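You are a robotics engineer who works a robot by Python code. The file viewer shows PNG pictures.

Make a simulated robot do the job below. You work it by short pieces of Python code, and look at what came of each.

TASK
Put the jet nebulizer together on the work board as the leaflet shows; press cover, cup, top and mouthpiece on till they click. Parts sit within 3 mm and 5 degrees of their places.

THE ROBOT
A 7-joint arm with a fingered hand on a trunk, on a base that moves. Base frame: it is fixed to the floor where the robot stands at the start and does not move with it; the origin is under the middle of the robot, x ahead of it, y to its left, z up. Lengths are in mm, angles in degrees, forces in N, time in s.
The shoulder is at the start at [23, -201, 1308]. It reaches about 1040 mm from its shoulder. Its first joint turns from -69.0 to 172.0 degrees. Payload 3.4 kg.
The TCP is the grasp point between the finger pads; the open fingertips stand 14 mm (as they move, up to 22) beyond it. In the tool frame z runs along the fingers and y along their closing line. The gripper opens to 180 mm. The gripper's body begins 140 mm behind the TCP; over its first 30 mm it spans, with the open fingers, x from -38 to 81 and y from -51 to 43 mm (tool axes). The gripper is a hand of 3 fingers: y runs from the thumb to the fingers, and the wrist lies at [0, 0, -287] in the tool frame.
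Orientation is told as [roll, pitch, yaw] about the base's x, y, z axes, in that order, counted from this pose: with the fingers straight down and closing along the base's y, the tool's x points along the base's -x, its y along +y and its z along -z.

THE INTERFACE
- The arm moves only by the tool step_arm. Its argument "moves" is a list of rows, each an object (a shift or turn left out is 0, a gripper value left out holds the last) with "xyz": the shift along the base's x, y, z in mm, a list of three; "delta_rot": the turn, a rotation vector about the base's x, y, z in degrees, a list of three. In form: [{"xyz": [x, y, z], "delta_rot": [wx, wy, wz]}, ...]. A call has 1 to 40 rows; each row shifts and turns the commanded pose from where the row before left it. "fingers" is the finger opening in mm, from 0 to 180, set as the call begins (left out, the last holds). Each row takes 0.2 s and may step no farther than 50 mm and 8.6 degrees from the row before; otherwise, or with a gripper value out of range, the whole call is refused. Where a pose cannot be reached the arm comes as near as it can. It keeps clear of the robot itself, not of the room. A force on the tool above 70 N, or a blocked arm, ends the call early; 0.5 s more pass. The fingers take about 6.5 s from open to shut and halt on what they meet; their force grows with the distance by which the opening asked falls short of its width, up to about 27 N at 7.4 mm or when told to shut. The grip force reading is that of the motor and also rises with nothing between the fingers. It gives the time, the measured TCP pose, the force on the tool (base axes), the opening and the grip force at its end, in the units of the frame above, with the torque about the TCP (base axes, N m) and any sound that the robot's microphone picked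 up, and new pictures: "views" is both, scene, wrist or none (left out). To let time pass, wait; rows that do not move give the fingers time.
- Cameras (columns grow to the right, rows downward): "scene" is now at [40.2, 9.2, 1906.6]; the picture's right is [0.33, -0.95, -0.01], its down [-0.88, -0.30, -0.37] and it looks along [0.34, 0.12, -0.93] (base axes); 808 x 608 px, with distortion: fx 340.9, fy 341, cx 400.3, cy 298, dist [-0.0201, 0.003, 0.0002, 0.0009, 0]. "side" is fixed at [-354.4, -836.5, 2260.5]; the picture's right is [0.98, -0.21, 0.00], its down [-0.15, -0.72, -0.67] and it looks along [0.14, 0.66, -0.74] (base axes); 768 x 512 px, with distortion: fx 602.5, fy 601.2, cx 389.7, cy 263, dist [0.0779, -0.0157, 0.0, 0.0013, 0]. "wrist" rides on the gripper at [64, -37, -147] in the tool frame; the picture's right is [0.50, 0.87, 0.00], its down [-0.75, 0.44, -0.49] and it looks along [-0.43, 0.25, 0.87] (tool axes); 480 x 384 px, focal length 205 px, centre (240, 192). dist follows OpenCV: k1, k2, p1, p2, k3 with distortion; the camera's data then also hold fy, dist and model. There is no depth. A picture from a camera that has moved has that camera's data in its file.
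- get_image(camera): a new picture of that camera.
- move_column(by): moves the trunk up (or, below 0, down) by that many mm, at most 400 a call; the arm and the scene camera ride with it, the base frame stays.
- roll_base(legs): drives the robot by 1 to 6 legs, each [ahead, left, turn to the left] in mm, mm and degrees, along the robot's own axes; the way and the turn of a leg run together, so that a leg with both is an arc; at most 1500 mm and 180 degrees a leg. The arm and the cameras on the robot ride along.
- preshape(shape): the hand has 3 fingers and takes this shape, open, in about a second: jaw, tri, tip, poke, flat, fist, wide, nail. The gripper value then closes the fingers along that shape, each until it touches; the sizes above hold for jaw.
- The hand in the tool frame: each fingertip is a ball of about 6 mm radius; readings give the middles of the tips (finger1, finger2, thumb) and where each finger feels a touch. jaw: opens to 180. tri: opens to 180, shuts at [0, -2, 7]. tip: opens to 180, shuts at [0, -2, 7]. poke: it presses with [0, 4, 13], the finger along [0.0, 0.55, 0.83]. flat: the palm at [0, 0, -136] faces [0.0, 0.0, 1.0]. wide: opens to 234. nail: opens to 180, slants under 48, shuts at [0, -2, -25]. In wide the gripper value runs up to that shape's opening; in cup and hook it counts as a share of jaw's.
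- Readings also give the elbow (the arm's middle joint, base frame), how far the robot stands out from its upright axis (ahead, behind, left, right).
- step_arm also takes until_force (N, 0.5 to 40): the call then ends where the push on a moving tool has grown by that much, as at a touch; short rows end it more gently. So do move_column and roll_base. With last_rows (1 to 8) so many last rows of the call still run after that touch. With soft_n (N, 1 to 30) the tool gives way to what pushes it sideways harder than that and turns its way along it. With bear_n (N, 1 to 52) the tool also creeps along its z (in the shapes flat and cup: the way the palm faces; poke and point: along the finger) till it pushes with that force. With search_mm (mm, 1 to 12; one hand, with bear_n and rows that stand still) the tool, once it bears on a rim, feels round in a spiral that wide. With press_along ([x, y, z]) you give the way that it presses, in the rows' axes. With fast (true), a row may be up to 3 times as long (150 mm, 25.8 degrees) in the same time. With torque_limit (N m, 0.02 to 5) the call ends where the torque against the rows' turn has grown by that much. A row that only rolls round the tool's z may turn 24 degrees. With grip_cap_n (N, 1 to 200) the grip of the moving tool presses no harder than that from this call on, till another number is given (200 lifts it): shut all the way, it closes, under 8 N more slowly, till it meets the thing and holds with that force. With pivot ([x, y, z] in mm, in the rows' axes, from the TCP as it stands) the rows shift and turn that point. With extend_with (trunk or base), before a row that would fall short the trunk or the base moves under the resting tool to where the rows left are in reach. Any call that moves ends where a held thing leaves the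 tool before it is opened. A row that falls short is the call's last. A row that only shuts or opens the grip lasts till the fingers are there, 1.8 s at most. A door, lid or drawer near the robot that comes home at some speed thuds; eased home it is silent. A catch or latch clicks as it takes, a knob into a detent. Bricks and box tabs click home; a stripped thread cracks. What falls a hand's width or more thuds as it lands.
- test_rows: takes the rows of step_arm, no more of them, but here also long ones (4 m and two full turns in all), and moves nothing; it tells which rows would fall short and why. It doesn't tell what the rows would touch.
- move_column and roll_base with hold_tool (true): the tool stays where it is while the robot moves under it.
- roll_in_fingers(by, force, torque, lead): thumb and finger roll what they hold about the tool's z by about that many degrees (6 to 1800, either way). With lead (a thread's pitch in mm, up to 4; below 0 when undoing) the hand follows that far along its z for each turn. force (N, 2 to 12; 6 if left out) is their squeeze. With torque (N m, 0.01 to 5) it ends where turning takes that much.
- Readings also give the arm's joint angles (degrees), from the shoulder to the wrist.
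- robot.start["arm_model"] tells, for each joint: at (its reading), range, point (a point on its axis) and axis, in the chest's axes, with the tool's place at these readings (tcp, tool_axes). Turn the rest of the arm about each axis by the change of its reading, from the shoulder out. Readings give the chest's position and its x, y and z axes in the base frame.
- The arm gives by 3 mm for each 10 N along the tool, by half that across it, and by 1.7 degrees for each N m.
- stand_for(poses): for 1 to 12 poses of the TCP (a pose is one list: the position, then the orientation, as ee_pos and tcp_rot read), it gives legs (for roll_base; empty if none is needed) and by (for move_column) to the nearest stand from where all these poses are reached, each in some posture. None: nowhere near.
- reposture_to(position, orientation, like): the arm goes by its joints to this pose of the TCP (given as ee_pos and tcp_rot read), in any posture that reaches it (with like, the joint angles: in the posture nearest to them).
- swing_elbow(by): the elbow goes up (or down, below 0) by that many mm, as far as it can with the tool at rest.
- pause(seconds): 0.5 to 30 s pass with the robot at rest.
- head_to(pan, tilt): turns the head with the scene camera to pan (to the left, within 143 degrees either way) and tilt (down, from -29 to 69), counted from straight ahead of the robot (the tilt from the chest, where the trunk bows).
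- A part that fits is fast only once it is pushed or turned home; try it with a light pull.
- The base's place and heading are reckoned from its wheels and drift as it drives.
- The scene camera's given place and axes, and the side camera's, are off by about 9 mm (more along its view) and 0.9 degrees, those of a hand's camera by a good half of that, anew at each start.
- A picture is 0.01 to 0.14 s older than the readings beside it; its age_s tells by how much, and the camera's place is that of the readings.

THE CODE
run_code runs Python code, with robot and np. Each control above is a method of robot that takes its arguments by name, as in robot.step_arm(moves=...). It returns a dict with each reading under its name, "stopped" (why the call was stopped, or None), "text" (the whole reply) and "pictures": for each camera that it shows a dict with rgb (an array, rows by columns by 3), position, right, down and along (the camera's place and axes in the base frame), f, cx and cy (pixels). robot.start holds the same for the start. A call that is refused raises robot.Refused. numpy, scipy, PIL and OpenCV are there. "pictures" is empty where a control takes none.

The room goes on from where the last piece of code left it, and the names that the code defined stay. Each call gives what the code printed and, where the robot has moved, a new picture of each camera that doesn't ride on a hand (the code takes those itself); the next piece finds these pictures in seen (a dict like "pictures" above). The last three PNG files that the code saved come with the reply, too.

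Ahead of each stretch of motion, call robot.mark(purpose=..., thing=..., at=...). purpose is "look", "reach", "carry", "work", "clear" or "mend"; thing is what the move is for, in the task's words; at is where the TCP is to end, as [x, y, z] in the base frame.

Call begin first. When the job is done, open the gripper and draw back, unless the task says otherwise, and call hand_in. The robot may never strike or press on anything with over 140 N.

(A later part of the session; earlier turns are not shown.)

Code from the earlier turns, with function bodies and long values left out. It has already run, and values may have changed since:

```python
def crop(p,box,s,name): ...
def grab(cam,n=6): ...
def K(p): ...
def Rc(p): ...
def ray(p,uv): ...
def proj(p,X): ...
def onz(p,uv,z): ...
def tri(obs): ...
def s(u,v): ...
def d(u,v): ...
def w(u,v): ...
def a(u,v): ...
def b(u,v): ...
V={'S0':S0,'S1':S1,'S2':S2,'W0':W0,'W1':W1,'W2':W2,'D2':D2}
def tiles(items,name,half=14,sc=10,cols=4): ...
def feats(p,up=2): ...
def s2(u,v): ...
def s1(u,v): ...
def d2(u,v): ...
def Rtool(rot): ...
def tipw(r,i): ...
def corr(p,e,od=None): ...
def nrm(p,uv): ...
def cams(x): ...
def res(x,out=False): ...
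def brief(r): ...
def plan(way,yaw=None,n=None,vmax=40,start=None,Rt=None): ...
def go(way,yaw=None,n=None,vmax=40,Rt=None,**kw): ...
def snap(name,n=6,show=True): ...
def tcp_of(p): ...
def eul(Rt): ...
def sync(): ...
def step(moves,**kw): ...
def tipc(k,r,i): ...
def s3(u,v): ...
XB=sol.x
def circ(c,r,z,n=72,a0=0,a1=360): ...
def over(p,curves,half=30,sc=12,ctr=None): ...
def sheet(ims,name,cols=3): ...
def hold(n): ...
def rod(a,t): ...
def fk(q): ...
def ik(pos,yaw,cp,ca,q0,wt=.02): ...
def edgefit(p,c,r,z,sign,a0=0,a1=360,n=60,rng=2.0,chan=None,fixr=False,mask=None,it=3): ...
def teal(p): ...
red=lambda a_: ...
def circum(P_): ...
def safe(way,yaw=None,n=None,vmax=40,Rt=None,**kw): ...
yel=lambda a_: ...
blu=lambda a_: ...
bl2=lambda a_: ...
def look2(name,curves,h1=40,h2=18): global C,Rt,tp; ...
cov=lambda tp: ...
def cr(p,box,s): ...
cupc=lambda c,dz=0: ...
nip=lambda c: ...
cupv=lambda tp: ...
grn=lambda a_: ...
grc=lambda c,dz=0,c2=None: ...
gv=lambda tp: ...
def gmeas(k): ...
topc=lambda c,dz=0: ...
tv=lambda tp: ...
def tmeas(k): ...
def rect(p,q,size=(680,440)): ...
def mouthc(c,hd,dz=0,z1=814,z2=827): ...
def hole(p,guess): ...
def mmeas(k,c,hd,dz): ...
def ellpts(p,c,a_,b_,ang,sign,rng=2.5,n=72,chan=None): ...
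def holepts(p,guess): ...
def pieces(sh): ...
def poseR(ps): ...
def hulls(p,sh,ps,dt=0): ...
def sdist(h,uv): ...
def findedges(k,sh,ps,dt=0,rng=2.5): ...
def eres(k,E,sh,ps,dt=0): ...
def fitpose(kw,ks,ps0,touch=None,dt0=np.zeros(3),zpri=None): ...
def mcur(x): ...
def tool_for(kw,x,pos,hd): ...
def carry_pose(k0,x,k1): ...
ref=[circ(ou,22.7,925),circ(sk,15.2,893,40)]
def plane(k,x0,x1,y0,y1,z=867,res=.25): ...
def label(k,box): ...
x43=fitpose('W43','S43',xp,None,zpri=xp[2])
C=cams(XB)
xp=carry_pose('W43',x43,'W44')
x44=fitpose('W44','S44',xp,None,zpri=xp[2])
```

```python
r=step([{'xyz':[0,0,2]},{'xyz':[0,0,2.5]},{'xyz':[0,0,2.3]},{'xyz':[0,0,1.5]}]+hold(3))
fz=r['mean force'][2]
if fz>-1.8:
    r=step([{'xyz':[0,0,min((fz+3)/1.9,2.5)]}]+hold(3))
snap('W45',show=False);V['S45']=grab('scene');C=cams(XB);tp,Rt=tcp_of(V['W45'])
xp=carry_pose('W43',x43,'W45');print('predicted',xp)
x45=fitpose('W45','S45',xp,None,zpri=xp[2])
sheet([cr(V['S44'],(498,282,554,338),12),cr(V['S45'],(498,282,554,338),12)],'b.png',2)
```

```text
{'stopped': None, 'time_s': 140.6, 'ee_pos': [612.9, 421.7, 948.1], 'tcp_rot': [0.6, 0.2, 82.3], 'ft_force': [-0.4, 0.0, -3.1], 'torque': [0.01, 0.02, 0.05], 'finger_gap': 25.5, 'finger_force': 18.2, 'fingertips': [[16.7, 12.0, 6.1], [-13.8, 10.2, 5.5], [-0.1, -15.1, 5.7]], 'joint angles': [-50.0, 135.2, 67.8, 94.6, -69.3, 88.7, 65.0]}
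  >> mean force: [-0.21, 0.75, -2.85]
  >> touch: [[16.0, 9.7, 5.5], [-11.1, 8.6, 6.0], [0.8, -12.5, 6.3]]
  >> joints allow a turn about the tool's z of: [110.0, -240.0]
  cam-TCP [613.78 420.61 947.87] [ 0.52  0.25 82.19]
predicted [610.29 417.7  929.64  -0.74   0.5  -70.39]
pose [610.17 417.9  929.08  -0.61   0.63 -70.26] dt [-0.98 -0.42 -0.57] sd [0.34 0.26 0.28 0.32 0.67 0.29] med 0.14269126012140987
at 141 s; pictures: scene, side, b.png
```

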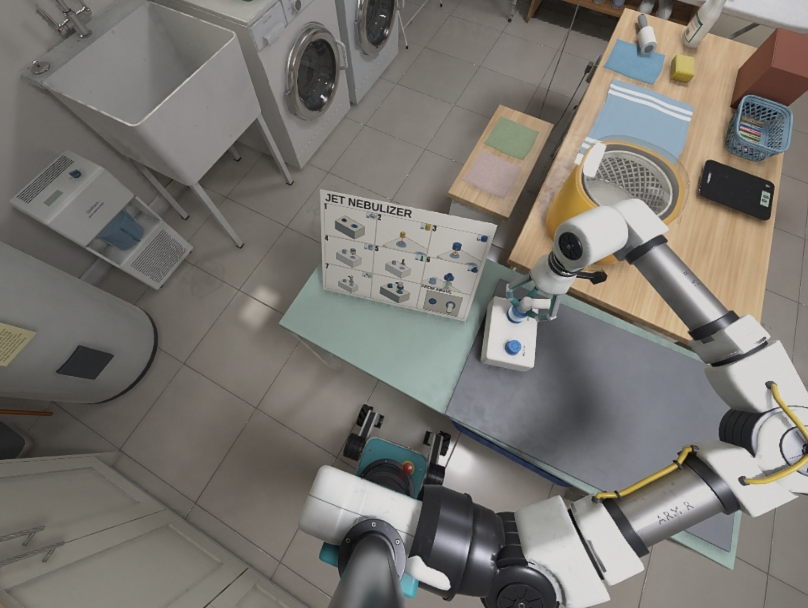

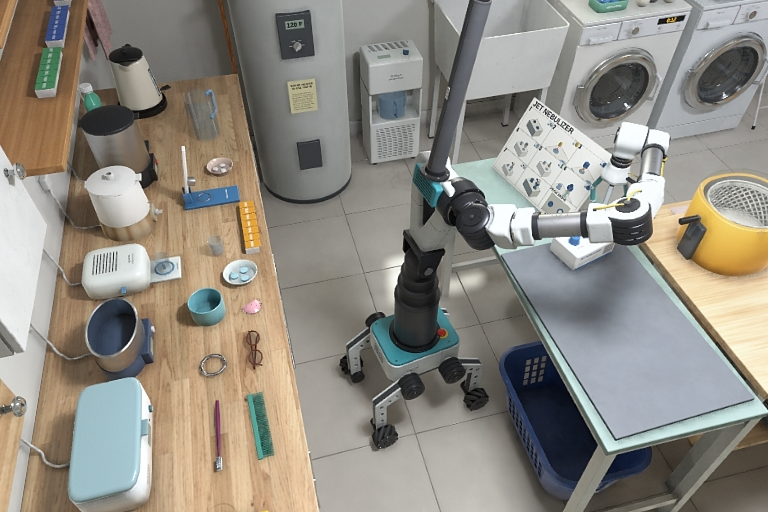

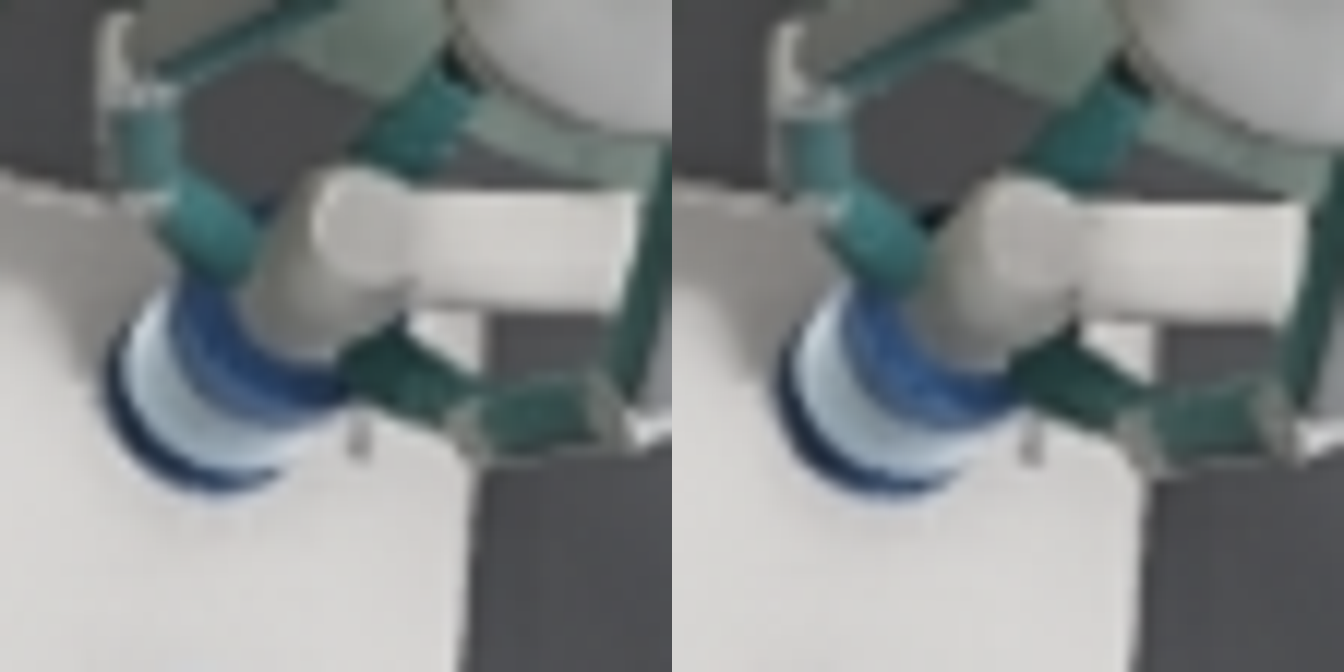

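```python
robot.mark(purpose="clear",thing="mouthpiece",at=[560,220,1060])
step([{'xyz':[0,0,-1.2]}]+hold(4),fingers=56)
safe([[611,420,1030]],n=7)
snap('W46');V['S46']=grab('scene');C=cams(XB)
safe([[605,400,1060],[560,220,1060]],n=10)
snap('W47',show=False);V['S47']=grab('scene');V['D47']=grab('side');C=cams(XB)
x46=fitpose('W46','S47',np.array([609,418,929,0,0,-70.5]),None,zpri=929)
sheet([cr(V['S47'],(470,275,570,375),7),cr(V['D47'],(545,195,625,275),9)],'b.png',2)
crop(V['W47'],(0,0,480,384),2.5,'c.png')
```

```text
{'stopped': None, 'time_s': 141.9, 'ee_pos': [612.5, 421.5, 948.3], 'tcp_rot': [0.6, 0.2, 82.2], 'ft_force': [-0.1, -0.4, 0.3], 'torque': [-0.03, -0.03, -0.02], 'finger_gap': 57.7, 'finger_force': 0.1, 'fingertips': [[30.8, 17.9, 6.4], [-29.2, 16.6, 6.6], [-0.4, -33.7, 6.8]], 'joint angles': [-50.0, 135.2, 67.8, 94.6, -69.3, 88.7, 65.0]}
  >> mean force: [0.09, 0.03, -0.06]
  >> joints allow a turn about the tool's z of: [110.0, -240.0]
  cam-TCP [613.3  420.43 947.93] [ 0.52  0.28 82.17]
{'stopped': None, 'time_s': 143.8, 'ee_pos': [611.2, 421.6, 1028.9], 'tcp_rot': [0.6, 0.2, 82.2], 'ft_force': [0.9, 0.0, 0.2], 'torque': [0.0, 0.01, -0.03], 'finger_gap': 57.3, 'finger_force': 0.1, 'fingertips': [[29.4, 17.5, 6.6], [-30.8, 16.6, 6.8], [-0.4, -33.7, 6.8]], 'joint angles': [-44.4, 137.0, 70.7, 89.4, -64.8, 96.6, 63.1]}
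  >> joints allow a turn about the tool's z of: [120.0, -240.0]
  cam-TCP [ 611.08  420.87 1028.97] [ 0.44  0.29 82.2 ]
{'stopped': None, 'time_s': 146.2, 'ee_pos': [559.4, 220.1, 1059.8], 'tcp_rot': [0.6, 0.1, 82.3], 'ft_force': [0.7, 0.2, -0.7], 'torque': [0.02, 0.0, 0.02], 'finger_gap': 57.3, 'finger_force': 0.1, 'fingertips': [[29.4, 17.5, 6.6], [-30.8, 16.6, 6.8], [-0.4, -33.7, 6.8]], 'joint angles': [-23.9, 112.6, 57.0, 97.9, -67.8, 107.4, 47.5]}
  >> joints allow a turn about the tool's z of: [130.0, -220.0]
  cam-TCP [ 557.74  220.16 1059.79] [ 0.67  0.14 82.36]
pose [609.97 417.99 924.32  -2.03   0.03 -70.37] dt [ 0.99 -0.8   0.36] sd [0.38 0.45 0.84 0.46 0.72 0.39] med 0.15346379781766473
at 146 s; pictures: scene, side, w.png, b.png, c.png
```

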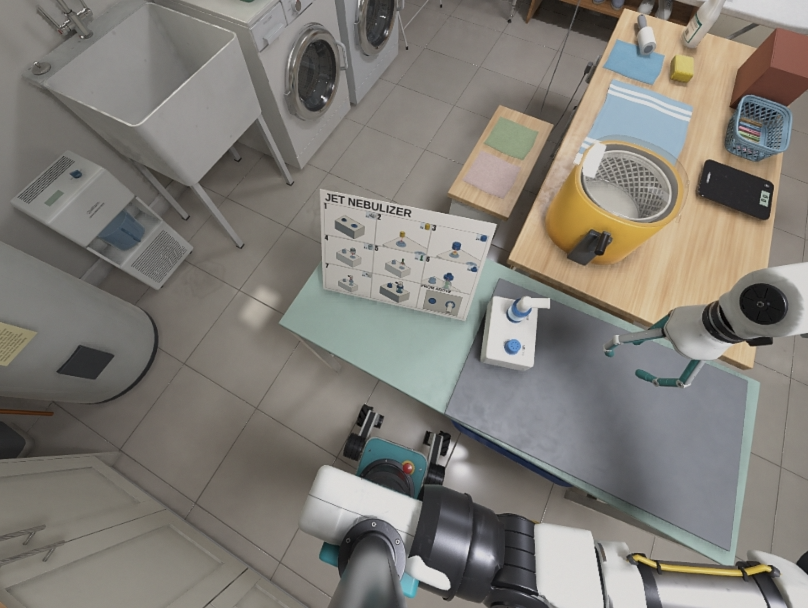

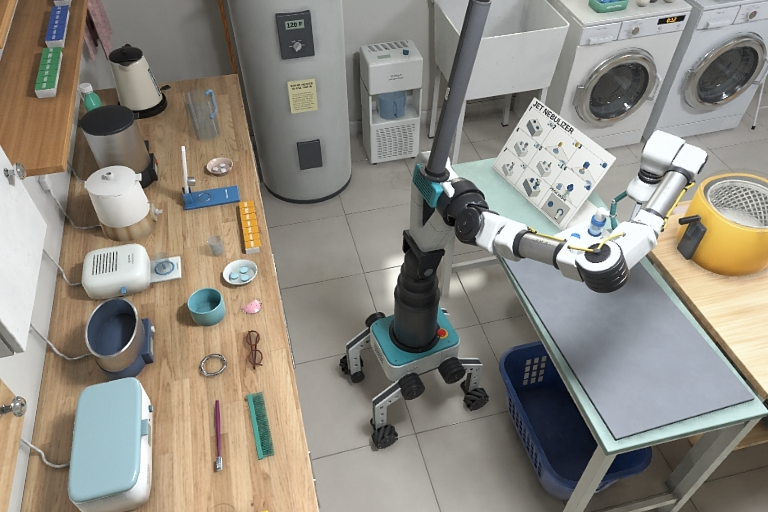

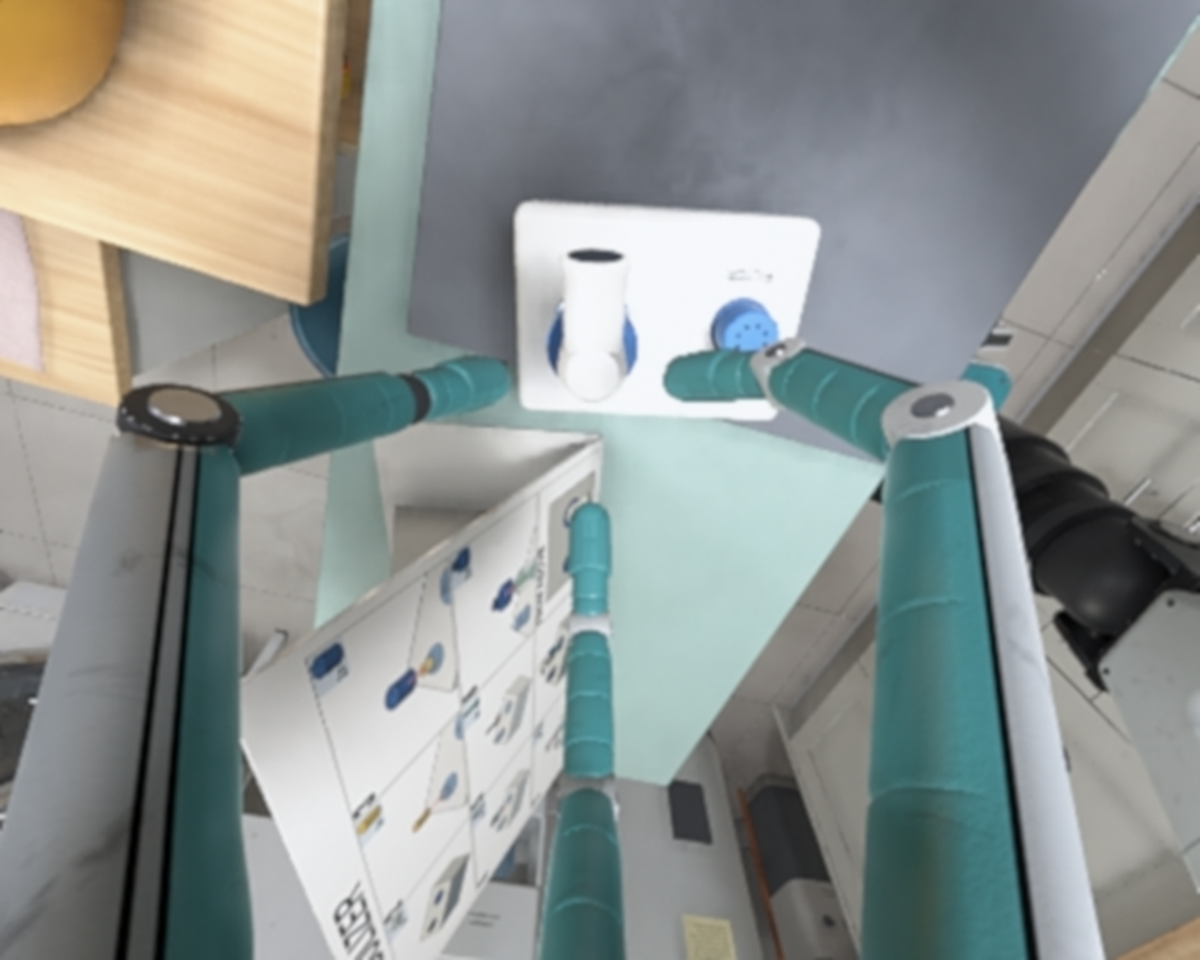

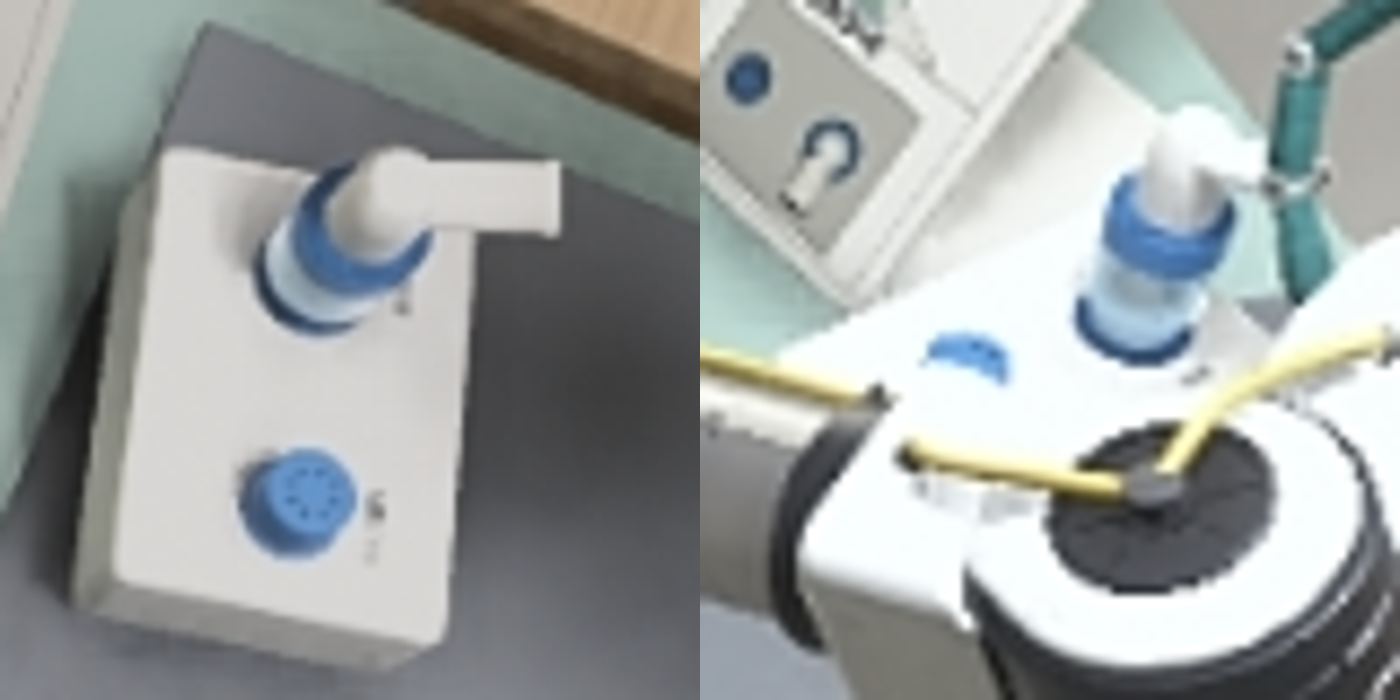

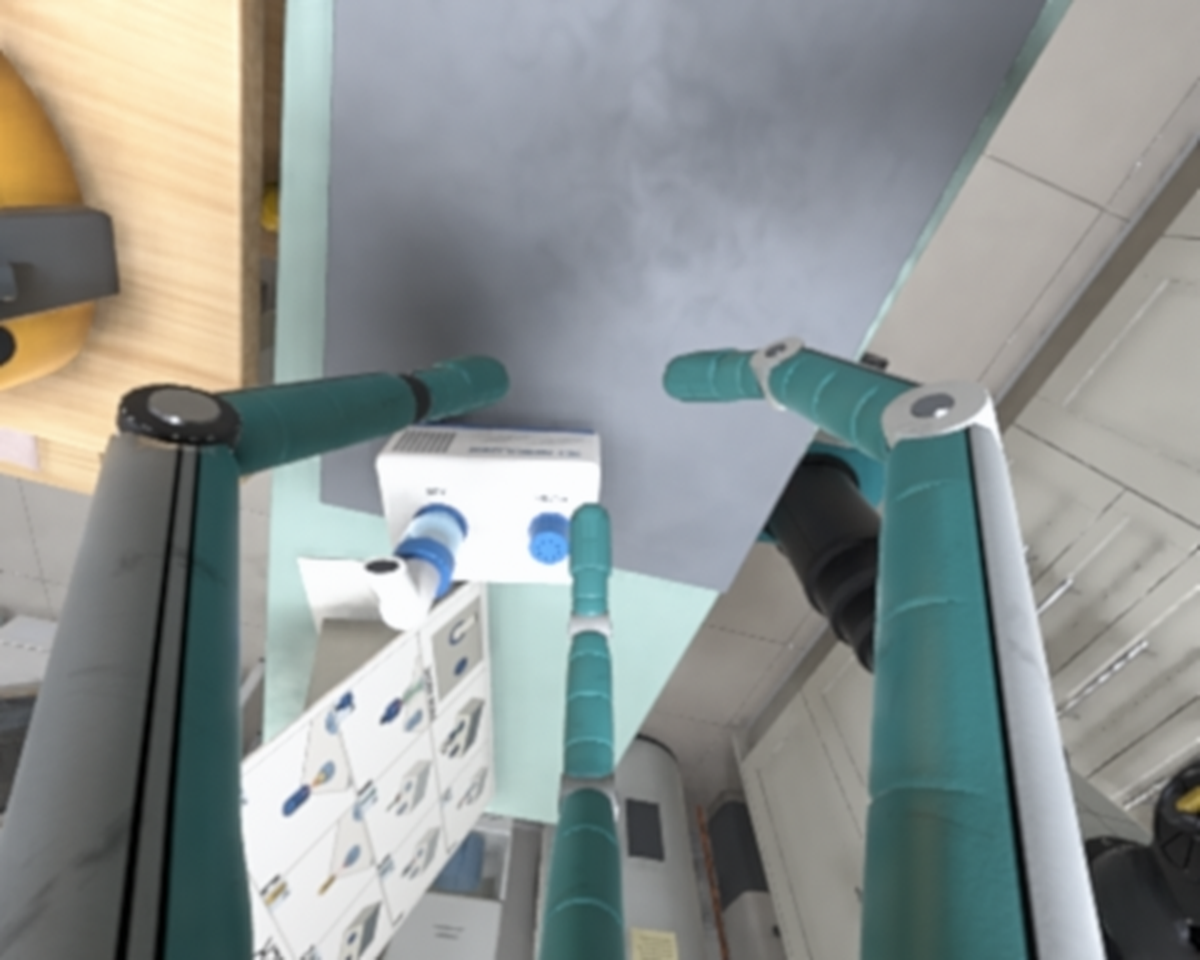

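Request:
hand_in()

```text
Handed in.
```

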